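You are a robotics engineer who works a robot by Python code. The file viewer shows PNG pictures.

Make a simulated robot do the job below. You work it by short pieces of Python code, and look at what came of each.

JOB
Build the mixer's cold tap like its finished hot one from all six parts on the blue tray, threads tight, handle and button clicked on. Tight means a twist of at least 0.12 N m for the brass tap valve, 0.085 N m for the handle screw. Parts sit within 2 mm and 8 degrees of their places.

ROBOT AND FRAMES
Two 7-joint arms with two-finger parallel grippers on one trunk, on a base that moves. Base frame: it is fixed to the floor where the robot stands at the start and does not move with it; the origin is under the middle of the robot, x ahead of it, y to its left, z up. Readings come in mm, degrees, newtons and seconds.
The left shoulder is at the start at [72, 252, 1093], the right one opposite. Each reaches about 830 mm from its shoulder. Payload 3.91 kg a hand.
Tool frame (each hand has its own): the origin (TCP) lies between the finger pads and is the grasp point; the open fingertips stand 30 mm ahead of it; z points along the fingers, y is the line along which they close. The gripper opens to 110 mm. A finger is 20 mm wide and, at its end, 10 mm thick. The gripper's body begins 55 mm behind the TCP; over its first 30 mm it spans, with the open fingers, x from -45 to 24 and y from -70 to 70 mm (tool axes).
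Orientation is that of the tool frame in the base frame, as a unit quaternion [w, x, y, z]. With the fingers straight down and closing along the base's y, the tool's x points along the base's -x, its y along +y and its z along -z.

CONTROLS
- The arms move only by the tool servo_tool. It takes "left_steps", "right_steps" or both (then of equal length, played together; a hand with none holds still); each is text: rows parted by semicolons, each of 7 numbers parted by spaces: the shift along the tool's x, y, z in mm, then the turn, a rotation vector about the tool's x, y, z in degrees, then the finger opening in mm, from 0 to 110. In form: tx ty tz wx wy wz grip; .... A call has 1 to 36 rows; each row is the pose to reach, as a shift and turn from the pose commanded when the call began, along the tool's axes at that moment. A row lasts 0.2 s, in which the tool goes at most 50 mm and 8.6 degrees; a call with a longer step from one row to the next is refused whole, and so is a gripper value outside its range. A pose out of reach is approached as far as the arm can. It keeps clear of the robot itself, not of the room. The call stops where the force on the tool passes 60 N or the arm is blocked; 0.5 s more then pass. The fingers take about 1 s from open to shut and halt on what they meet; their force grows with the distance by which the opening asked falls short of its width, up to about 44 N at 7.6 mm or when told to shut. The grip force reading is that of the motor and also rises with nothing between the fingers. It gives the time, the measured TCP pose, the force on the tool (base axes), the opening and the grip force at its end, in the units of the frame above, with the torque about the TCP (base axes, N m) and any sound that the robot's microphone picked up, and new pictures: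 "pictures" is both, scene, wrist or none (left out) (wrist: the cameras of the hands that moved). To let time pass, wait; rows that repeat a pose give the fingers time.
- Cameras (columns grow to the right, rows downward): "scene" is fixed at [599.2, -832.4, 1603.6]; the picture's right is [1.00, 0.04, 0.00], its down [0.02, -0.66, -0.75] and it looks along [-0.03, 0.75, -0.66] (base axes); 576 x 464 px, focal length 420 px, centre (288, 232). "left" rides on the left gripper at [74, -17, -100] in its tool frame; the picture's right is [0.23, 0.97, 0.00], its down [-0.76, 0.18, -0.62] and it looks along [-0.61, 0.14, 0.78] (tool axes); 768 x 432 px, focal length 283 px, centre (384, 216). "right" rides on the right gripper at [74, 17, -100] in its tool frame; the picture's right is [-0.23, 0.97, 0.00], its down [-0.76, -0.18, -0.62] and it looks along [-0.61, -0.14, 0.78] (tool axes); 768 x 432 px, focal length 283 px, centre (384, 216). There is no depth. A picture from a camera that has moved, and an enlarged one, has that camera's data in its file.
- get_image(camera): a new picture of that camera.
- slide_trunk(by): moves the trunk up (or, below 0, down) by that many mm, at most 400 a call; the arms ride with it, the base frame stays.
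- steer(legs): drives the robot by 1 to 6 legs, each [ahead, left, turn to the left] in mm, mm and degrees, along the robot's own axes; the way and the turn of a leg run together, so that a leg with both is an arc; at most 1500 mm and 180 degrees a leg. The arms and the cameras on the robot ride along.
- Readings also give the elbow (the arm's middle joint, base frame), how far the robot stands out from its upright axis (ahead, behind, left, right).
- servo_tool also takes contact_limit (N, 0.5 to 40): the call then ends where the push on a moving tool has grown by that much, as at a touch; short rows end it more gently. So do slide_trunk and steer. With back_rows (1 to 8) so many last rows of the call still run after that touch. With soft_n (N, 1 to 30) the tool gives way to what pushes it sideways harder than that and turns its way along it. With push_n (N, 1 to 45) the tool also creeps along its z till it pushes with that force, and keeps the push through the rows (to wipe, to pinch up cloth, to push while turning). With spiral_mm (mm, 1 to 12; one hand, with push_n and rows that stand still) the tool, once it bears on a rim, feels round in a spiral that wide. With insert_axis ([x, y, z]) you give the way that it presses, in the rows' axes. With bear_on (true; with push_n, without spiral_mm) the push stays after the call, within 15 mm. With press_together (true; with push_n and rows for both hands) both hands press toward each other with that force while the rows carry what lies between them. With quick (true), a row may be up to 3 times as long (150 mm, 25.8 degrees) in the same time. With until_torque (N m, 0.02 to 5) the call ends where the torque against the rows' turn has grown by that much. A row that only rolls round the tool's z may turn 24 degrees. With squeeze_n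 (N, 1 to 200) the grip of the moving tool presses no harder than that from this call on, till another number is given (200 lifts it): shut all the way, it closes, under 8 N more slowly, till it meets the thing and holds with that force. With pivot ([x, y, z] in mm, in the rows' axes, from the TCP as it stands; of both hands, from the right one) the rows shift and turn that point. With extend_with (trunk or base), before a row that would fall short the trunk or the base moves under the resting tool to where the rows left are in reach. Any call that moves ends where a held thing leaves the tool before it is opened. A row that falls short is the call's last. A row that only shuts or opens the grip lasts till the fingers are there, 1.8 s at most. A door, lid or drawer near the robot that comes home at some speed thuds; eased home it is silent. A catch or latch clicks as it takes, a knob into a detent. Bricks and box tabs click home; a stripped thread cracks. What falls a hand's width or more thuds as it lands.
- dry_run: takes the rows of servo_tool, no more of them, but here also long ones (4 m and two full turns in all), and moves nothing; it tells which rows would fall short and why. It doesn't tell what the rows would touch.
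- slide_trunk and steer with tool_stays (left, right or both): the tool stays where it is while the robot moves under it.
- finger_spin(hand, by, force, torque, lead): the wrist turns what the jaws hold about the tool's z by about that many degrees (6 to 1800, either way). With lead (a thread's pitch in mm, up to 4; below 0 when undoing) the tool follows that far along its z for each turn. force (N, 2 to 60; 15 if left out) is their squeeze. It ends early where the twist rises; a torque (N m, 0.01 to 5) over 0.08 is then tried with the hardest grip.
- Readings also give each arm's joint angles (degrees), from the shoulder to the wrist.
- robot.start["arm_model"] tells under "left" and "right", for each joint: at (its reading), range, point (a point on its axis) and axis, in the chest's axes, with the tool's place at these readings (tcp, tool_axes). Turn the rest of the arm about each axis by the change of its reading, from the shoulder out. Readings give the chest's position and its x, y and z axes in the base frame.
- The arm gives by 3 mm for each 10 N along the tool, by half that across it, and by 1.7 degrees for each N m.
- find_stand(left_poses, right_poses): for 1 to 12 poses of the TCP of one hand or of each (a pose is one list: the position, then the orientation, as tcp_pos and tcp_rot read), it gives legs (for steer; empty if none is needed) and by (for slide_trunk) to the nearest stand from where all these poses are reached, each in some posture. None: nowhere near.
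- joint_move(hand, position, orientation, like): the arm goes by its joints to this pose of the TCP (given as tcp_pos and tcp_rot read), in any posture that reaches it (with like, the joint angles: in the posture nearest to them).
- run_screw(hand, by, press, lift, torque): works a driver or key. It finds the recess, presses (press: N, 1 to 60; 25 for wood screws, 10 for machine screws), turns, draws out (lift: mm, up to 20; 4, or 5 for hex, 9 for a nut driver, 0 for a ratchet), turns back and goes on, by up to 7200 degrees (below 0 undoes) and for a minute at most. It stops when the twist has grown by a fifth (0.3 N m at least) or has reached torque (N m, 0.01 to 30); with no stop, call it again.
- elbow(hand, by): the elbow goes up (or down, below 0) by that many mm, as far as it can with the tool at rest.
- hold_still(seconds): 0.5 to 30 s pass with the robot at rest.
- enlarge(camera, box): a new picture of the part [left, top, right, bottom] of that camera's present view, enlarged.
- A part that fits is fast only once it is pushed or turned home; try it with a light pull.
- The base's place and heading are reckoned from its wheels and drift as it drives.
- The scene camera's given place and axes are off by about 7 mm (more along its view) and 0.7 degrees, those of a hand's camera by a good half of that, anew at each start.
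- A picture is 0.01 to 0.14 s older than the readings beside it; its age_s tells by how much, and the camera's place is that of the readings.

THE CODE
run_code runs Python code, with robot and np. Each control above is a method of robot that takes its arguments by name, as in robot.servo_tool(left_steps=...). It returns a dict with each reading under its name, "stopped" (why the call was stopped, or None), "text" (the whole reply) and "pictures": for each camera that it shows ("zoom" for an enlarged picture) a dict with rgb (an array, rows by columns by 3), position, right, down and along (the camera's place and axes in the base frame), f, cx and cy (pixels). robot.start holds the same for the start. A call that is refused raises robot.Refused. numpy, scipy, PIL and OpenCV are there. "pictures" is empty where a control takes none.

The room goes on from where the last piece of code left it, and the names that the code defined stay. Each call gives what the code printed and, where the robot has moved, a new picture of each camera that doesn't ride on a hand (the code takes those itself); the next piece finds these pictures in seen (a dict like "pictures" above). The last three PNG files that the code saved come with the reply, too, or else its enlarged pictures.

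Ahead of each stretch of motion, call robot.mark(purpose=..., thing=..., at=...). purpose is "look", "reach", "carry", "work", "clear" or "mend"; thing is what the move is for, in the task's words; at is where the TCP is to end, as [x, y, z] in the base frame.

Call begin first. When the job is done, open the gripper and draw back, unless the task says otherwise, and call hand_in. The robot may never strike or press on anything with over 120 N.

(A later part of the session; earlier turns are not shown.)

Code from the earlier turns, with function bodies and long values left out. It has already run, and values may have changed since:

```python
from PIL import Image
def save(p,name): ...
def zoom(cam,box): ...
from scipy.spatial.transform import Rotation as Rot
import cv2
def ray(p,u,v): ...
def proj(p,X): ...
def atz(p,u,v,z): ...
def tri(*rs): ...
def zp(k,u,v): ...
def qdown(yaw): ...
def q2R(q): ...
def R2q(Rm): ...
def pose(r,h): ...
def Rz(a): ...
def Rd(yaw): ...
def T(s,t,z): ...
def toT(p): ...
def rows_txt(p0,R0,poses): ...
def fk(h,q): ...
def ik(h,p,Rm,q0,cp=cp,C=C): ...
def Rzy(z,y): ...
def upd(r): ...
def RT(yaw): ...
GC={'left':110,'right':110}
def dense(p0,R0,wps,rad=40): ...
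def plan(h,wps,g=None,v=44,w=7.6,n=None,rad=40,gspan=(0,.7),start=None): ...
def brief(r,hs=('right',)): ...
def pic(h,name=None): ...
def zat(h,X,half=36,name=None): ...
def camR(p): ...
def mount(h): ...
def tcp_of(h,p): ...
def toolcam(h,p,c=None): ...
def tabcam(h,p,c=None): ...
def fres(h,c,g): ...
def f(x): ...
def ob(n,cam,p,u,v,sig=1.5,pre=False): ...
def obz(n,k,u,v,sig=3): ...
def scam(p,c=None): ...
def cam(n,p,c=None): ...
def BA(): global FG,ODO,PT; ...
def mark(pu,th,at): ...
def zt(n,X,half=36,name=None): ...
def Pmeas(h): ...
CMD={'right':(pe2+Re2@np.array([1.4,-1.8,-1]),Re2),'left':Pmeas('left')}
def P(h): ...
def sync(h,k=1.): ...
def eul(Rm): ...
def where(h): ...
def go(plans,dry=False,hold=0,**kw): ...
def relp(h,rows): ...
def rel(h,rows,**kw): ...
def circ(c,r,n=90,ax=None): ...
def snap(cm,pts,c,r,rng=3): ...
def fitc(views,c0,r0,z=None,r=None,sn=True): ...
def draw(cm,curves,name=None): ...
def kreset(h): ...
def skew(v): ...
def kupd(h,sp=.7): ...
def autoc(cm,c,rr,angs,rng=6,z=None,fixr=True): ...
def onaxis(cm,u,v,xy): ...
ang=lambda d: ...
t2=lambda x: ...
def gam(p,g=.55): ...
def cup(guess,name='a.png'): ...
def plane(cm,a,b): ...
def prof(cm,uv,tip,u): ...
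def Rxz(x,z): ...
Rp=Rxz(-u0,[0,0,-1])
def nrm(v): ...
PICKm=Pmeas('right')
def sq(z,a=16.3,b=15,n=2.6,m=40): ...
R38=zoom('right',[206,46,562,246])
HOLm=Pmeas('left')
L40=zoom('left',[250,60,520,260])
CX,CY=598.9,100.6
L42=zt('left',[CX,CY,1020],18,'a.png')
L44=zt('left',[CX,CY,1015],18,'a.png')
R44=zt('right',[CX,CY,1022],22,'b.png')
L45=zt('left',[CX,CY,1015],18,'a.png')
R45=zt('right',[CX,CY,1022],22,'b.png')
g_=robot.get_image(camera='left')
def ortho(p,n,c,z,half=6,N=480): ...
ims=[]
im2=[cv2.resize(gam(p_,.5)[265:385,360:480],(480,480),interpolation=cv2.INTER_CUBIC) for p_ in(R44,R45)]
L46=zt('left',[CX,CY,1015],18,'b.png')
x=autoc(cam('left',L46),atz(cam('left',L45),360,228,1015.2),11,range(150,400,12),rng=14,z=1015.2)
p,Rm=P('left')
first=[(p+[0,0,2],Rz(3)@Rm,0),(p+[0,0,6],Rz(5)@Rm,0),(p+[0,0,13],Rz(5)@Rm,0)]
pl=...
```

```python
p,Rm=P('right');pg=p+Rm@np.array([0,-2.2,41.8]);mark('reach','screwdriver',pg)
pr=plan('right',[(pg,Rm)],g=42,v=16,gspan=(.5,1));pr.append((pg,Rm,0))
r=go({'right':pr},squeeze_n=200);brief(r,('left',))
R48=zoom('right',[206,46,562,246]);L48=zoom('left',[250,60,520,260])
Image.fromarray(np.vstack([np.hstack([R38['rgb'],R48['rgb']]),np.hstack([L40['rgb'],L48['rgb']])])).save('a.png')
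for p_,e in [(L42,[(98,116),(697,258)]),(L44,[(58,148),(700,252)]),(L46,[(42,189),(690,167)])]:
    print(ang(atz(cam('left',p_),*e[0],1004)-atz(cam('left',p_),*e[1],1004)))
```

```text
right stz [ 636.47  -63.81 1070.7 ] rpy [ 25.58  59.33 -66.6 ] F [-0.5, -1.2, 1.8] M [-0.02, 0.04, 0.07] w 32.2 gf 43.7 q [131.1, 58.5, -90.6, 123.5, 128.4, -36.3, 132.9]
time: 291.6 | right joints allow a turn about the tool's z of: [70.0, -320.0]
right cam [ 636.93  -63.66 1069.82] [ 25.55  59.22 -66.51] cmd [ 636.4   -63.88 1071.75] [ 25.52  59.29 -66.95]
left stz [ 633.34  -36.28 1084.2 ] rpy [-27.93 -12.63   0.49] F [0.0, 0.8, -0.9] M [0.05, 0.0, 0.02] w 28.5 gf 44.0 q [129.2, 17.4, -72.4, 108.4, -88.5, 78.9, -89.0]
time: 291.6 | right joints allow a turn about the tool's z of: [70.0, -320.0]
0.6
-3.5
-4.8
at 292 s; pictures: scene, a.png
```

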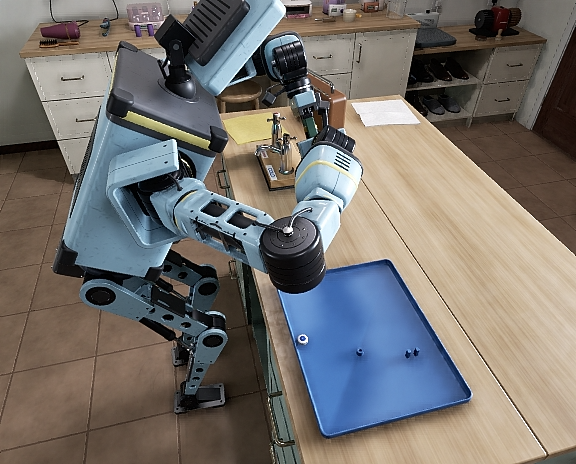

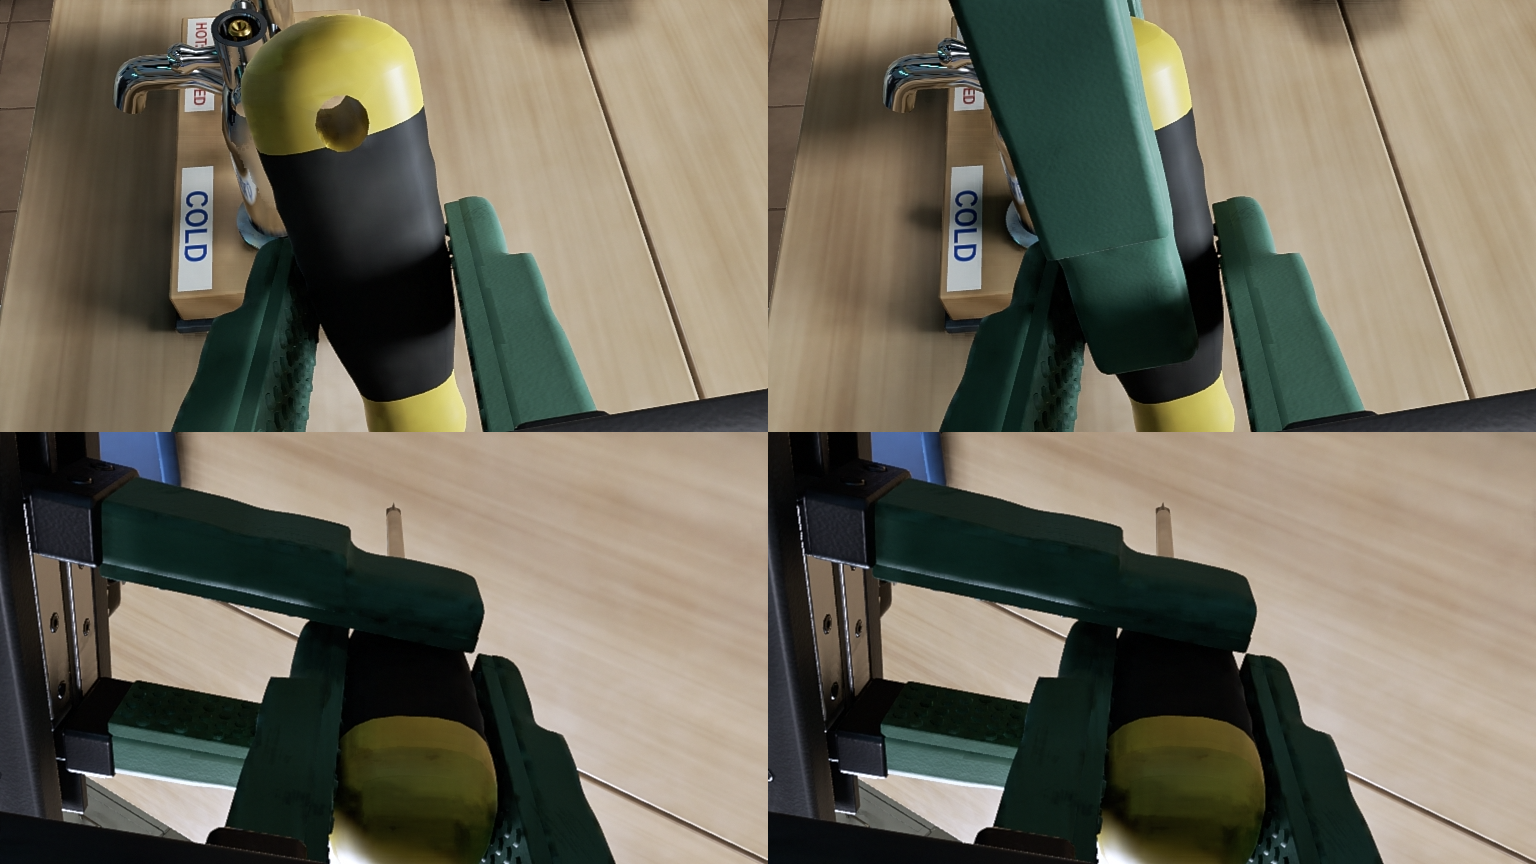

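```python
p,Rm=P('left');mark('clear','screwdriver',T(510,345,1130))
r=rel('left',[[0,0,0,0,0,0,44]])
pl=plan('left',[(p-85*Rm[:,2],Rm),(T(560,250,1150),RT(0)),(T(510,345,1130),RT(0))],rad=25,v=32)
PB=PICKm[0]+T(8,0,0)
pr=[(*P('right'),0)]*4+plan('right',[(PB+T(3,0,85),Rp),(PB+T(0,0,14),Rp)],rad=50)
pl+= [pl[-1]]*(len(pr)-len(pl));print(len(pr),len(pl))
if go({'right':pr,'left':pl},dry=True):
    mark('carry','screwdriver',PB)
    r=go({'right':pr,'left':pl})
    p,Rm=P('right')
    r=go({'right':[(p+[0,0,-z],Rm,0) for z in (3,6.5,9.5,12,14,15.5,17)]},contact_limit=4)
    R49=pic('right','a.png');S49=zt('scene',[585,-355,875],42,'c.png')
```

```text
left stz [ 631.71  -36.85 1084.2 ] rpy [-27.87 -12.57   0.22] F [-0.2, -0.5, -0.1] M [0.01, 0.02, -0.02] w 43.5 gf 0.2 q [129.2, 17.3, -72.4, 108.2, -88.4, 78.9, -89.3]
time: 292.4 | left joints allow a turn about the tool's z of: [80.0, -260.0]
left cam [ 632.19  -36.79 1084.69] [-27.85 -12.63   0.31] cmd [ 633.63  -37.1  1084.93] [-27.92 -12.46   0.31]
22 22
dry: every row is in reach
right stz [ 540.45 -360.22  911.7 ] rpy [-0.09  3.98  4.75] F [0.2, 0.3, 0.3] M [0.0, 0.04, 0.03] w 32.2 gf 43.8 q [123.3, 86.8, -91.7, 133.1, 93.7, -93.9, 41.9]
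left stz [ 508.61  346.12 1129.3 ] rpy [-0.03 -0.23 -0.02] F [-0.3, 0.3, 0.4] M [0.04, 0.01, 0.04] w 43.5 gf 0.0 q [154.5, 71.9, -80.2, 127.4, -53.2, 115.0, -115.4]
time: 297.3 | left joints allow a turn about the tool's z of: [50.0, -290.0] | right joints allow a turn about the tool's z of: [130.0, -210.0]
right cam [ 541.01 -360.83  909.99] [-0.06  4.02  4.95] cmd [ 538.28 -359.27  911.33] [0.  3.9 4.6]
left cam [ 510.53  345.67 1130.43] [ 0.1  -0.31 -0.16] cmd [ 510.  345. 1130.] [0. 0. 0.]
right stz [ 538.41 -360.05  896.8 ] rpy [-0.09  3.98  4.75] F [-0.4, 0.1, 0.9] M [-0.02, 0.0, 0.01] w 32.2 gf 44.2 q [121.3, 87.0, -92.6, 133.4, 91.5, -91.8, 42.0]
time: 299.4 | right joints allow a turn about the tool's z of: [130.0, -210.0] | stopped in row 7 (right hand): the force on the tool changed by as much as was asked; the commanded pose now lies on the row's line, as far along as the tool got
right cam [ 538.64 -360.64  897.6 ] [-0.13  3.94  4.95] cmd [ 538.53 -360.35  897.2 ] [-0.11  3.96  4.85]
at 299 s; pictures: scene, a.png, c.png
```

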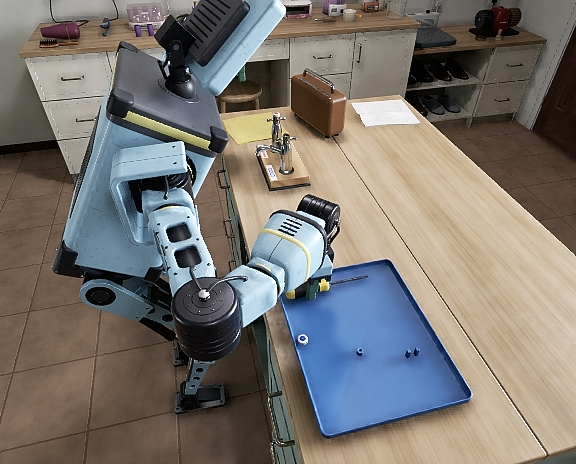

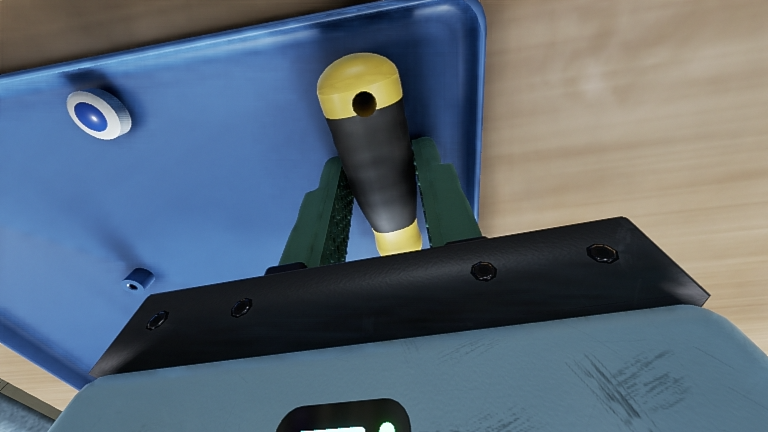

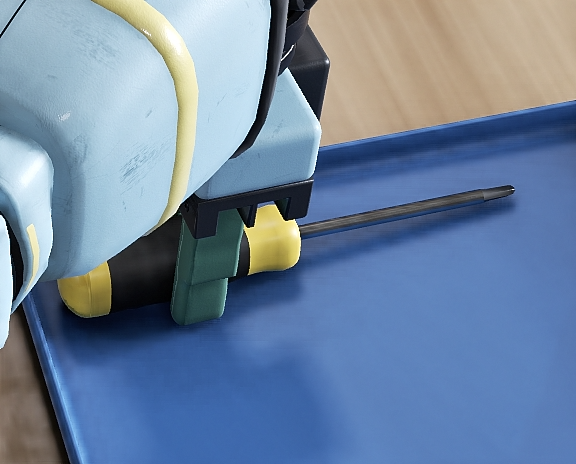

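```python
BT=PT['button'];R49b=zt('right',BT,40)
mark('clear','screwdriver',P('right')[0]+[0,0,50])
r=rel('right',[[0,0,0,0,0,0,44]])
p,Rm=P('right')
pr=plan('right',[(p+[0,0,58],Rm),(T(BT[0],BT[1],950),RT(0)),(T(BT[0],BT[1],917),RT(0))],g=34,rad=25,v=32,gspan=(.4,.8))
if go({'right':pr},dry=True):
    mark('reach','button',T(BT[0],BT[1],898))
    r=go({'right':pr},hold=2)
    R50=zt('right',BT,36,'a.png');S50=zt('scene',BT+[0,0,5],14,'b.png');save(R49b,'c.png')
```

```text
right stz [ 539.4  -360.23  896.8 ] rpy [-0.09  3.98  4.75] F [0.2, 0.0, -0.5] M [0.01, 0.0, -0.02] w 44.0 gf 0.1 q [121.3, 86.9, -92.6, 133.3, 91.6, -91.8, 41.9]
time: 300.0 | right joints allow a turn about the tool's z of: [130.0, -210.0]
right cam [ 540.   -360.43  896.63] [-0.1   3.91  4.87] cmd [ 538.53 -360.35  897.2 ] [-0.11  3.96  4.85]
dry: every row is in reach
right stz [ 491.45 -484.64  915.8 ] rpy [0.13 0.1  0.1 ] F [-0.6, 0.7, -0.7] M [0.0, 0.0, -0.01] w 34.7 gf 0.1 q [123.1, 109.1, -89.5, 127.6, 91.3, -93.0, 18.7]
time: 302.2 | right joints allow a turn about the tool's z of: [150.0, -190.0]
right cam [ 491.29 -485.44  915.17] [ 0.03 -0.06  0.14] cmd [ 493.23 -484.39  917.  ] [0. 0. 0.]
at 302 s; pictures: scene, a.png, b.png, c.png
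```

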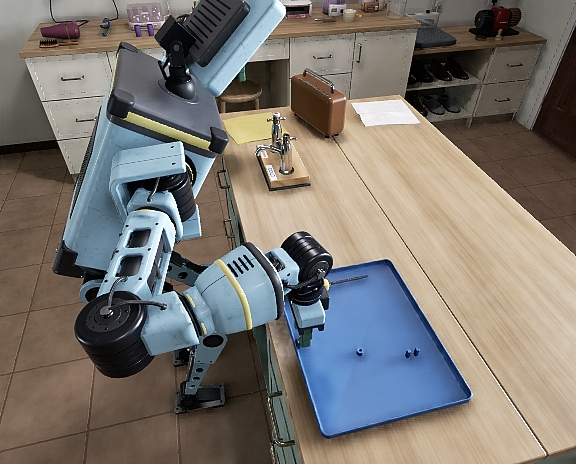

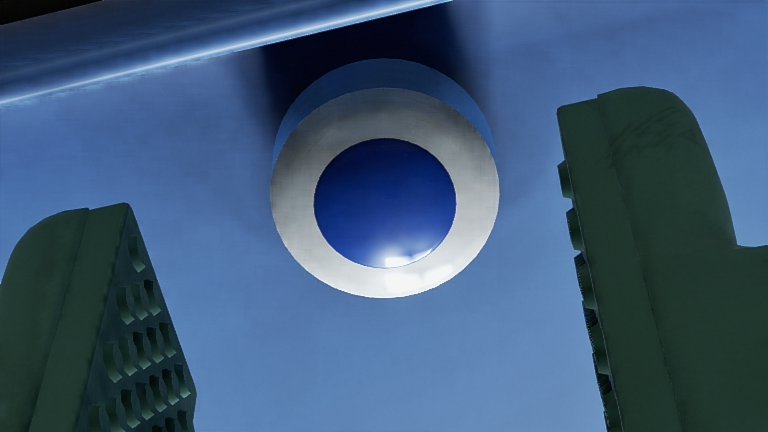

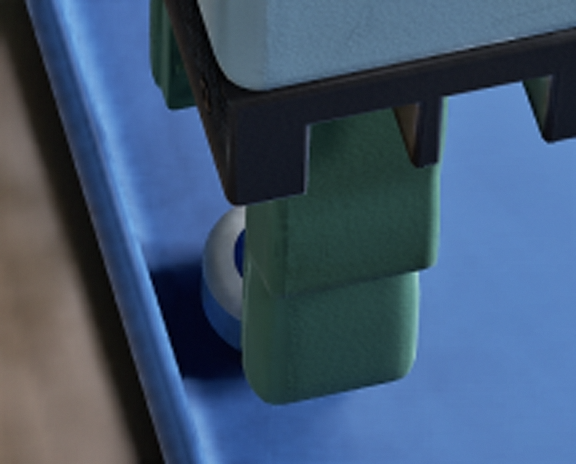

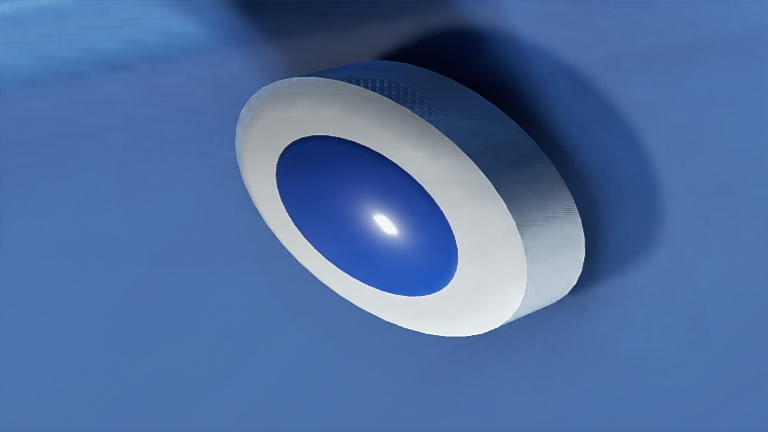

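```python
top=[(271,192),(304,119),(385,88),(466,119),(499,192),(466,267),(385,298),(304,267)];bot=[(283,120),(305,90),(340,67),(385,58),(430,67),(465,90),(486,120)]
topb=[(236,145),(255,95),(305,78),(400,108),(480,175),(526,265),(505,322),(455,337),(370,312),(290,250)];botb=[(390,61),(450,79),(520,130),(570,195),(585,250),(572,290)]
xt=fitc([(cam('right',R50),top),(cam('right',R49b),topb)],BT,11);xb=fitc([(cam('right',R50),bot),(cam('right',R49b),botb)],BT,11)
tc=toolcam('right',R50);xt2=fitc([(tc,top)],[0,0,43],11,r=11);print([np.linalg.norm((atz(tc,385,58,xt2[2]+d)-xt2[:3])[:2]) for d in (4,5,6)])
```

```text
circle [ 492.77 -484.09  874.17   10.48] rms 0.65
circle [ 492.32 -483.98  868.54   11.18] rms 0.39
circle [-4.47  0.73 49.98 11.  ] rms 0.02
[np.float64(12.19203369889728), np.float64(11.789863685380517), np.float64(11.387702447663338)]
at 302 s; pictures: none, as the robot has not moved
```

```python
xt2=fitc([(tc,top)],[0,0,43],10.5,r=10.5);print([np.linalg.norm((atz(tc,385,58,xt2[2]+d)-xt2[:3])[:2]) for d in (5,6,7)])
dx,dy,dz=xt2[0]*.7,xt2[1]*.7,xt2[2]-25.2
r=rel('right',[[dx*k,dy*k,dz*z,0,0,0,28] for k,z in [(.5,.15),(1,.45),(1,.75),(1,.93),(1,1)]]+[[dx,dy,dz,0,0,0,0]],squeeze_n=30)
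R51=zt('right',BT,36,'a.png')
xb=autoc(toolcam('right',R51),[0,0,25.2],10.5,list(range(-50,61,10))+list(range(130,231,10)),rng=20)
```

```text
circle [-1.18  1.44 43.19 10.5 ] rms 0.02
[np.float64(11.162472760774115), np.float64(10.76031397671465), np.float64(10.3581657127019)]
right stz [ 492.73 -483.44  896.4 ] rpy [0.13 0.1  0.1 ] F [0.0, 0.6, 0.7] M [-0.04, -0.02, 0.02] w 19.0 gf 29.8 q [122.5, 108.7, -92.5, 127.7, 89.3, -90.0, 19.2]
time: 304.1 | right joints allow a turn about the tool's z of: [150.0, -190.0]
right cam [ 494.37 -482.54  896.38] [ 0.11 -0.01  0.18] cmd [ 494.06 -483.38  899.01] [0. 0. 0.]
circle [ 1.72  0.3  22.68 10.5 ] rms 0.38
circle [ 1.37  0.19 23.26 10.5 ] rms 0.15
at 304 s; pictures: scene, a.png
```

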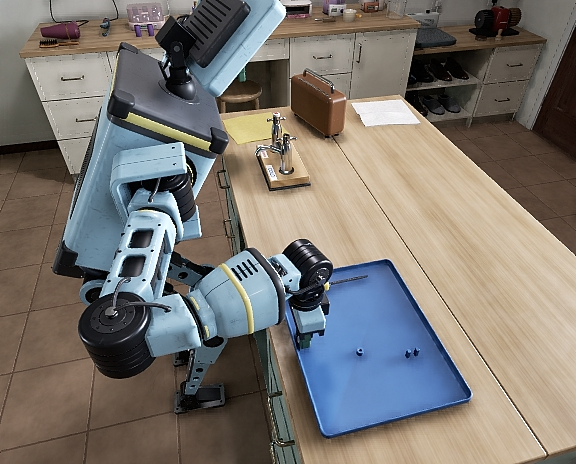

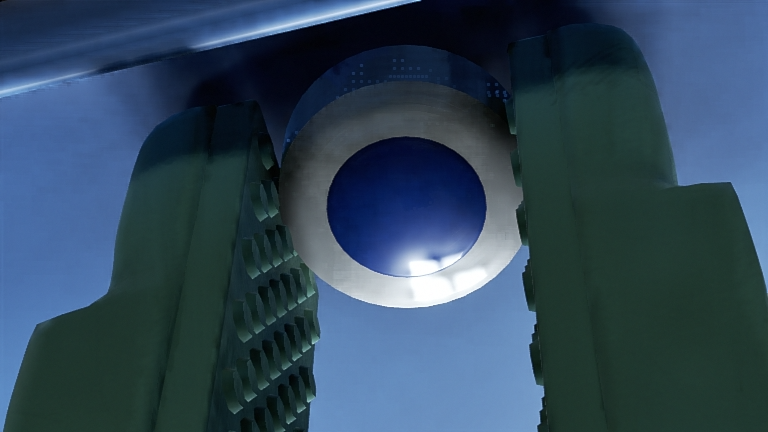

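```python
sync('right',.5);p0=toT(P('right')[0])
pr=plan('right',[(T(p0[0]+2,p0[1],985),RT(0)),(T(CX-10,CY-110,1088),RT(40)),(T(CX+.8,CY+.8,1088),RT(45)),(T(CX+.8,CY+.8,1068),RT(45))],rad=40)
if go({'right':pr},dry=True):
    mark('carry','button',T(CX,CY,1045))
    r=go({'right':pr},hold=3)
    R52=zt('right',[598,100,1022],45,'a.png');L52=zt('left',[598,100,1020],40,'b.png')
```

```text
dry: every row is in reach
right stz [ 599.26  101.03 1069.5 ] rpy [ 0.14 -0.21 44.77] F [-0.4, -0.8, 0.3] M [0.02, 0.0, 0.03] w 18.9 gf 29.3 q [138.6, 0.7, -81.0, 90.1, 108.6, -98.4, 47.8]
time: 308.6 | right joints allow a turn about the tool's z of: [130.0, -220.0]
right cam [ 600.03  100.54 1068.71] [ 0.2  -0.21 44.92] cmd [ 599.7  101.4 1068. ] [ 0.  0. 45.]
at 309 s; pictures: scene, a.png, b.png
```

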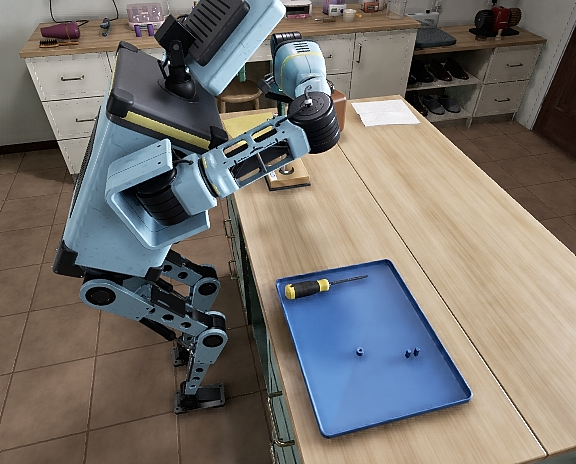

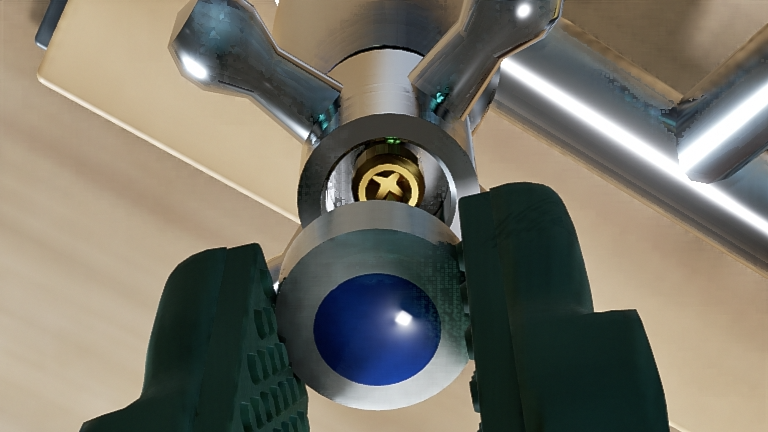

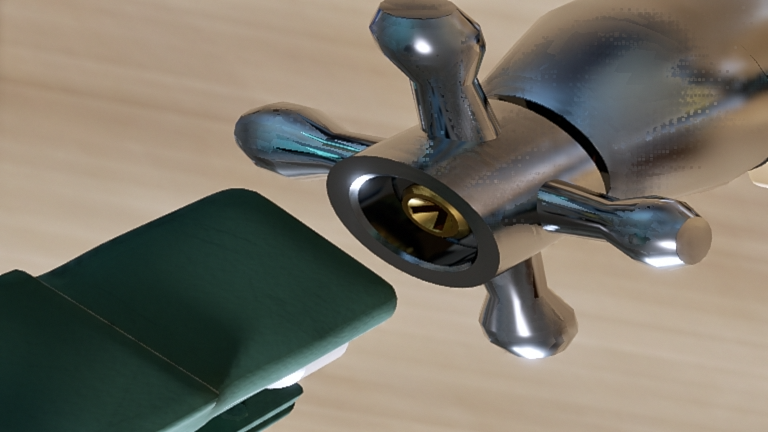

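```python
tc=toolcam('right',R52)
xh=fitc([(tc,[(297,197),(303,167),(322,139),(352,119),(390,113),(425,120),(455,139),(473,165),(299,215)])],[0,0,54],11,r=11)
xb=fitc([(tc,[(300,262),(335,236),(378,228),(420,236),(450,258),(300,374),(335,401),(378,410),(420,402),(455,377)])],[1,0,24],10.5,r=10.5,z=23.8)
print([np.linalg.norm((atz(tc,379,200,xb[2]+d)-xb[:3])[:2]) for d in (5,6,7)])
dx,dy=(xh[:2]-xb[:2])*.7;dz=xh[2]-36.5;print(dx,dy,dz)
r=rel('right',[[dx*k,dy*k,dz*z,0,0,0,0] for k,z in [(.5,.08),(1,.25),(1,.45),(1,.65),(1,.82),(1,.94),(1,1)]],contact_limit=3)
R53=zt('right',[598,100,1018],36,'a.png');L53=zt('left',[598,100,1020],40,'b.png')
```

```text
circle [ 0.25  1.22 53.98 11.  ] rms 0.04
circle [ 0.97  0.09 23.8  10.5 ] rms 0.11
[np.float64(11.207407557342806), np.float64(10.758686270068429), np.float64(10.309965800272234)]
-0.5001096125937843 0.7893649824686138 17.481421894513893
right stz [ 601.12  102.06 1051.8 ] rpy [ 0.14 -0.21 44.67] F [-0.2, -0.9, 0.0] M [-0.01, -0.02, -0.01] w 18.9 gf 29.4 q [137.0, 0.5, -82.2, 90.9, 107.0, -97.1, 48.2]
time: 310.4 | right joints allow a turn about the tool's z of: [130.0, -220.0]
right cam [ 601.26  102.03 1051.03] [ 0.1  -0.2  44.89] cmd [ 599.5   102.31 1050.52] [ 0.  0. 45.]
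at 310 s; pictures: scene, a.png, b.png
```

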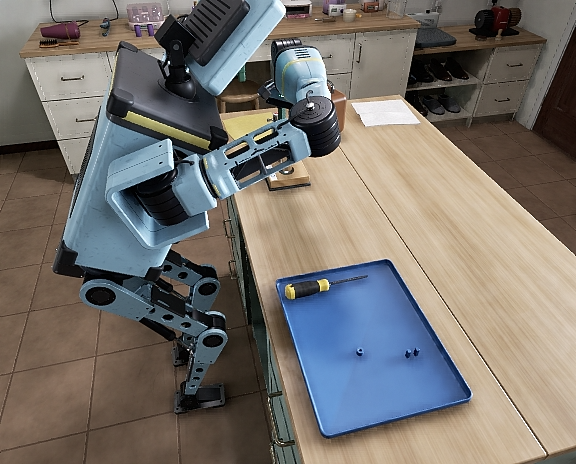

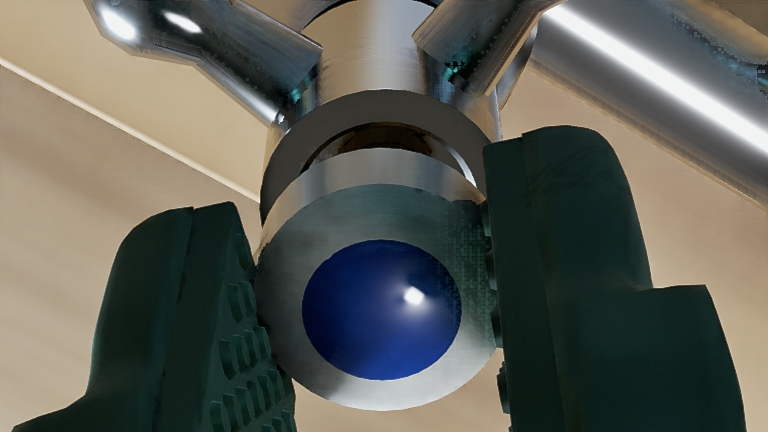

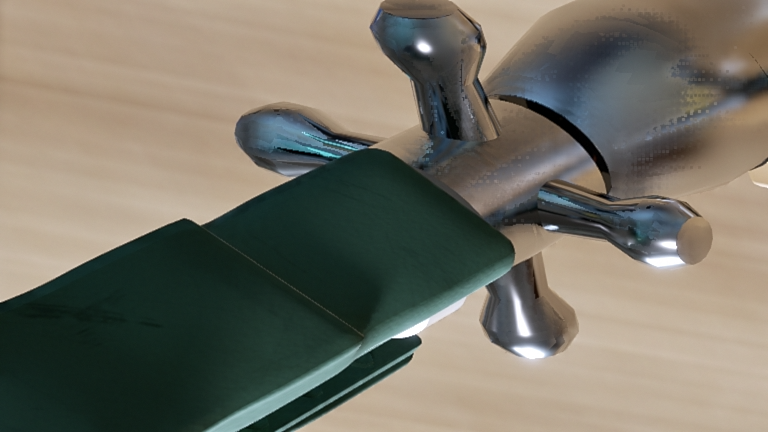

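```python
tc=toolcam('right',R53)
pts=[(259,205),(266,168),(290,128),(335,97),(385,89),(430,97),(465,117),(485,137)]
xh=fitc([(tc,pts)],[0,0,36.5],11,r=11);xh2=fitc([(tc,pts)],[0,0,36.5],11,r=11,z=36.4)
dx,dy=((xh[:2]+xh2[:2])/2-xb[:2])*.75;print(dx,dy)
mark('work','button',T(CX,CY,1045))
r=rel('right',[[dx*k,dy*k,z,0,0,0,0] for k,z in [(.7,.3),(1,1),(1,2),(1,3),(1,4),(1,5),(1,6),(1,7),(1,8.5),(1,10),(1,11.5)]],contact_limit=12)
R54=zt('right',[598,100,1018],36,'a.png');L54=zt('left',[598,100,1020],40,'b.png')
```

```text
circle [ 2.45  0.67 37.42 11.  ] rms 0.04
circle [ 2.83  0.8  36.4  11.  ] rms 0.04
1.2550266247057213 0.48177027370086456
right stz [ 598.61  102.37 1044.8 ] rpy [ 0.08 -0.31 44.77] F [0.2, 0.7, 1.0] M [0.03, 0.01, -0.01] w 19.5 gf 26.8 q [136.3, 0.7, -82.4, 92.0, 106.3, -96.7, 48.8]
time: 313.4 | right joints allow a turn about the tool's z of: [130.0, -220.0] | heard: snap | stopped in row 11 (right hand): the force on the tool changed by as much as was asked; the commanded pose now lies on the row's line, as far along as the tool got
right cam [ 599.03  102.88 1045.1 ] [ 0.13 -0.26 44.88] cmd [ 598.82  102.63 1044.95] [ 0.11 -0.29 44.82]
at 313 s; pictures: scene, a.png, b.png
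```

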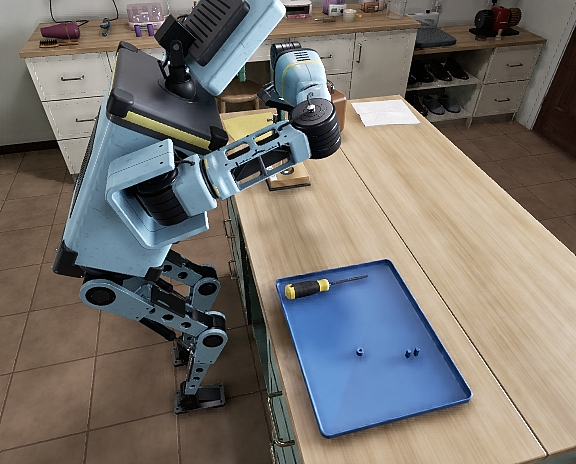

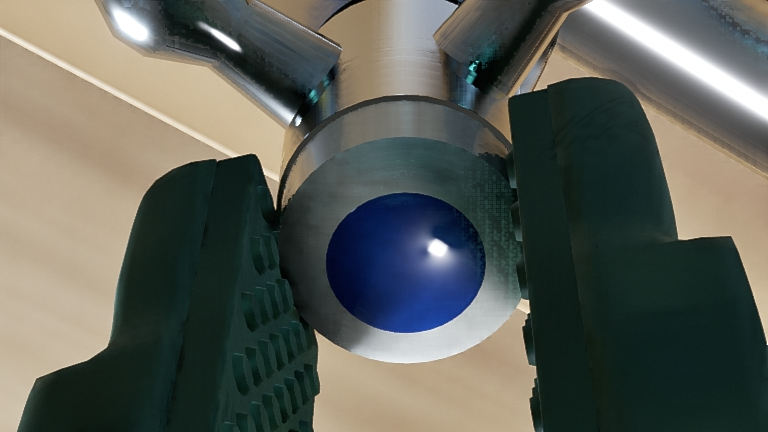

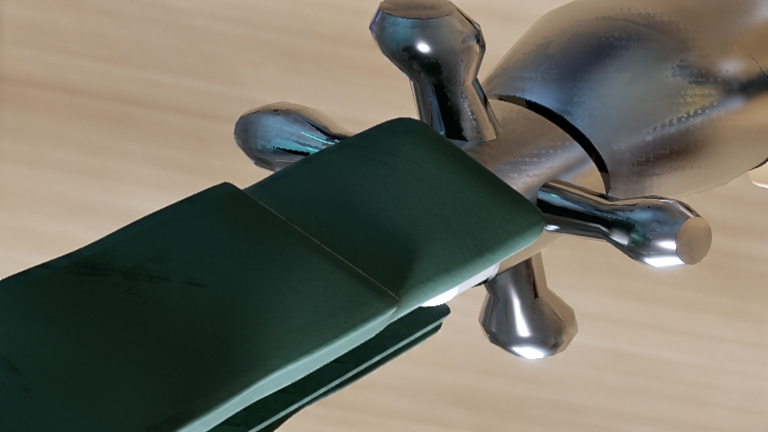

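```python
r=rel('right',[[0,0,-z,0,0,0,0] for z in (.4,.8,1.2,1.6,2,2.4,2.8,3.2)],contact_limit=2.5)
R55=zt('right',[598,100,1018],36,'a.png')
```

```text
right stz [ 598.61  102.37 1044.8 ] rpy [ 0.08 -0.31 44.77] F [-0.5, 1.2, -0.4] M [0.05, 0.03, -0.01] w 19.5 gf 26.7 q [136.2, 0.8, -82.4, 92.0, 106.3, -96.7, 48.8]
time: 315.1 | right joints allow a turn about the tool's z of: [130.0, -220.0] | stopped in row 6 (right hand): the force on the tool changed by as much as was asked; the commanded pose now lies on the row's line, as far along as the tool got
right cam [ 599.03  102.86 1045.05] [ 0.16 -0.23 44.89] cmd [ 598.82  102.62 1044.92] [ 0.12 -0.27 44.83]
at 315 s; pictures: scene, a.png
```

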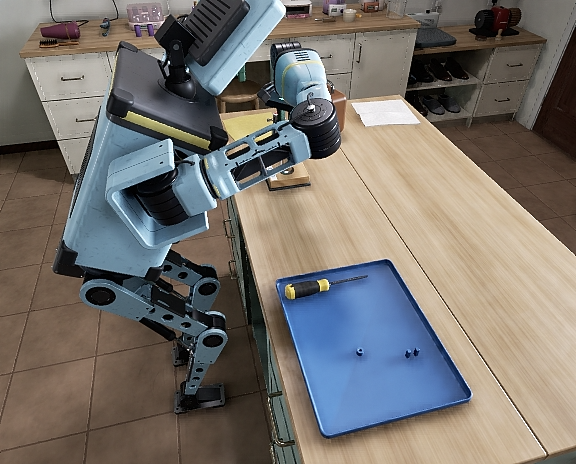

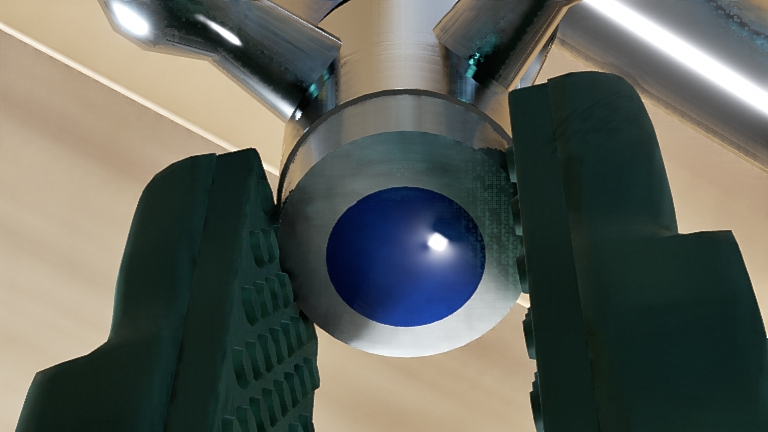

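```python
p,Rm=P('right');mark('clear','button',T(540,-200,1100))
pr=[(p,Rm,34)];GC['right']=34
pr+=plan('right',[(p+[0,0,55],Rm),(T(540,-200,1100),RT(25))],g=80,rad=30,v=36)
if go({'right':pr},dry=True):
    r=go({'right':pr},squeeze_n=200)
    S56=zt('scene',[598,160,995],26,'a.png');L56=zt('left',[598,100,1000],54,'b.png');L57=pic('left','c.png')
```

```text
dry: every row is in reach
right stz [ 542.47 -200.07 1100.9 ] rpy [-0.32  0.12 25.11] F [-0.6, -0.2, -0.2] M [0.05, -0.01, -0.01] w 80.6 gf 0.0 q [143.7, 53.8, -75.8, 127.4, 122.3, -106.7, 55.3]
time: 318.6 | right joints allow a turn about the tool's z of: [120.0, -230.0]
right cam [ 542.65 -200.13 1100.06] [-0.19  0.07 25.34] cmd [ 540. -200. 1100.] [ 0.  0. 25.]
at 319 s; pictures: scene, a.png, b.png, c.png
```

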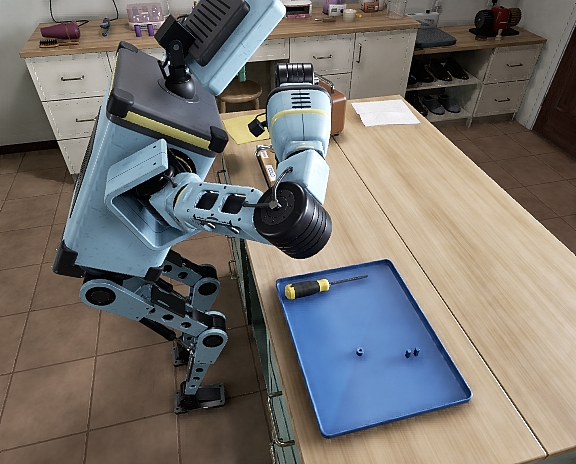

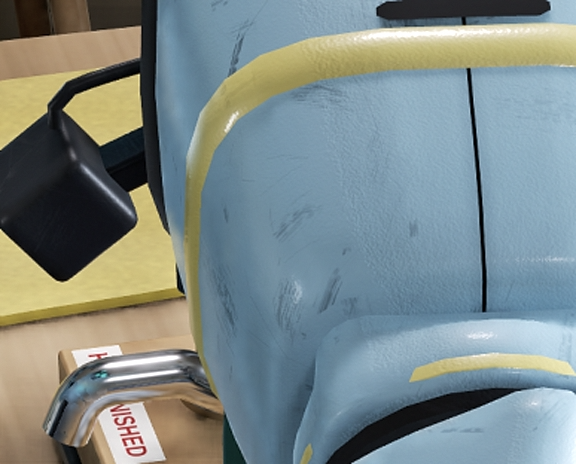

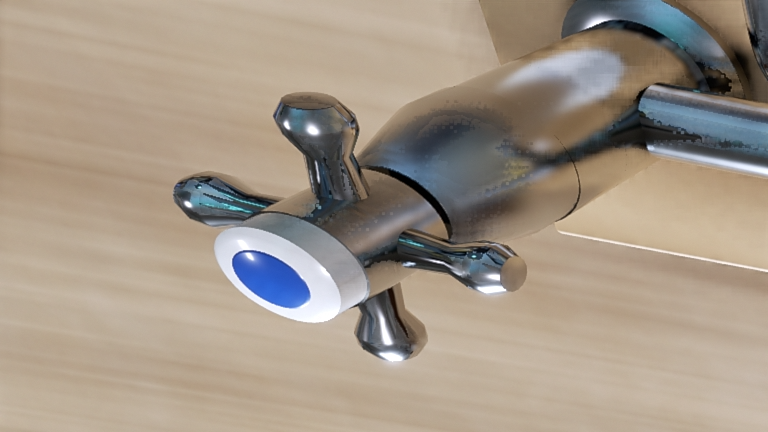

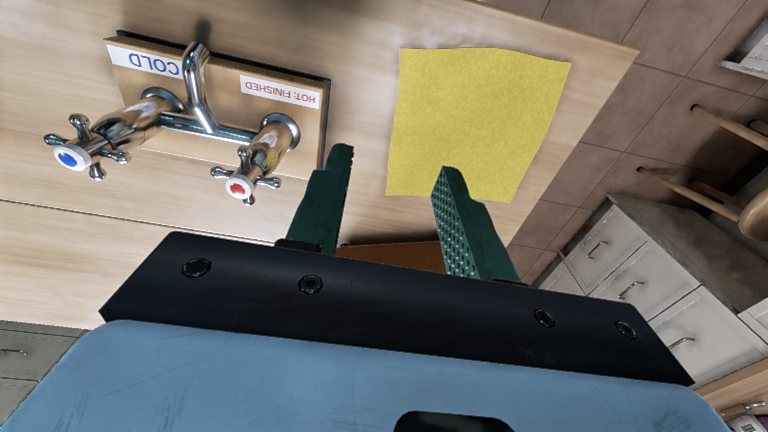

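```python
Lh=zt('left',[597.5,230.5,1005],45,'a.png');cl=cam('left',L56)
x=fitc([(cl,[(214,250),(222,231),(245,226),(285,238),(322,265),(341,300),(333,318),(312,323),(270,311),(232,283)])],[599,100.6,1021.5],10.5,r=10.5)
print(onaxis(cl,277.5,274.5,[599,100.6]))
print('cold arms',ang(atz(cl,390,332,1003.8)-atz(cl,316,123,1003.8)),ang(atz(cl,487,267,1003.8)-atz(cl,210,198,1003.8)))
xh=autoc(cam('left',Lh),[597.7,230.5,1021.5],10.5,range(0,360,15),rng=8)
```

```text
circle [ 599.16  102.95 1024.78   10.5 ] rms 0.06
[ 599.92  101.26 1023.27]
cold arms -4.9 85.2
circle [ 597.43  230.04 1020.32   10.5 ] rms 1.35
circle [ 598.28  229.38 1018.49   10.5 ] rms 0.56
at 319 s; pictures: a.png
```

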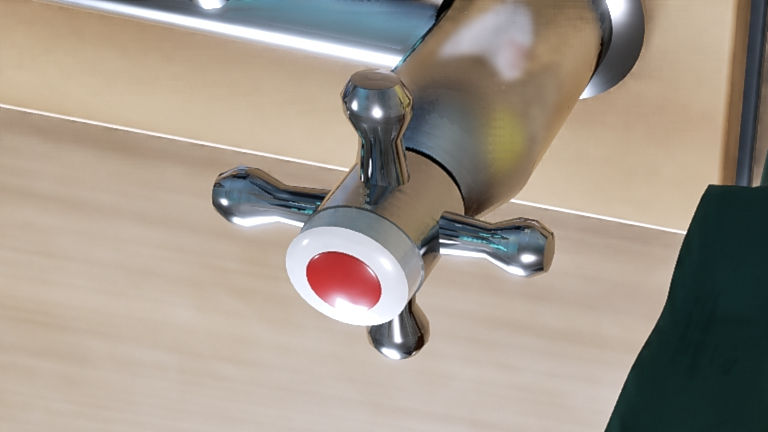

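```python
ch=cam('left',Lh)
fitc([(ch,[(286,258),(298,235),(330,226),(370,236),(398,260),(409,292),(398,316),(367,326),(325,315),(297,290)])],[598,230.5,1022],10.5,r=10.5)
print(onaxis(ch,347.5,276,[598,230.6]))
print('hot arms',ang(atz(ch,398,329,1003.8)-atz(ch,377,103,1003.8)),ang(atz(ch,522,247,1003.8)-atz(ch,246,196,1003.8)))
```

```text
circle [ 597.92  231.99 1025.03   10.5 ] rms 0.07
[ 598.48  231.42 1023.82]
hot arms 0.5 90.3
at 319 s; pictures: none, as the robot has not moved
```

Request:
hand_in()

```text
Handed in.
```

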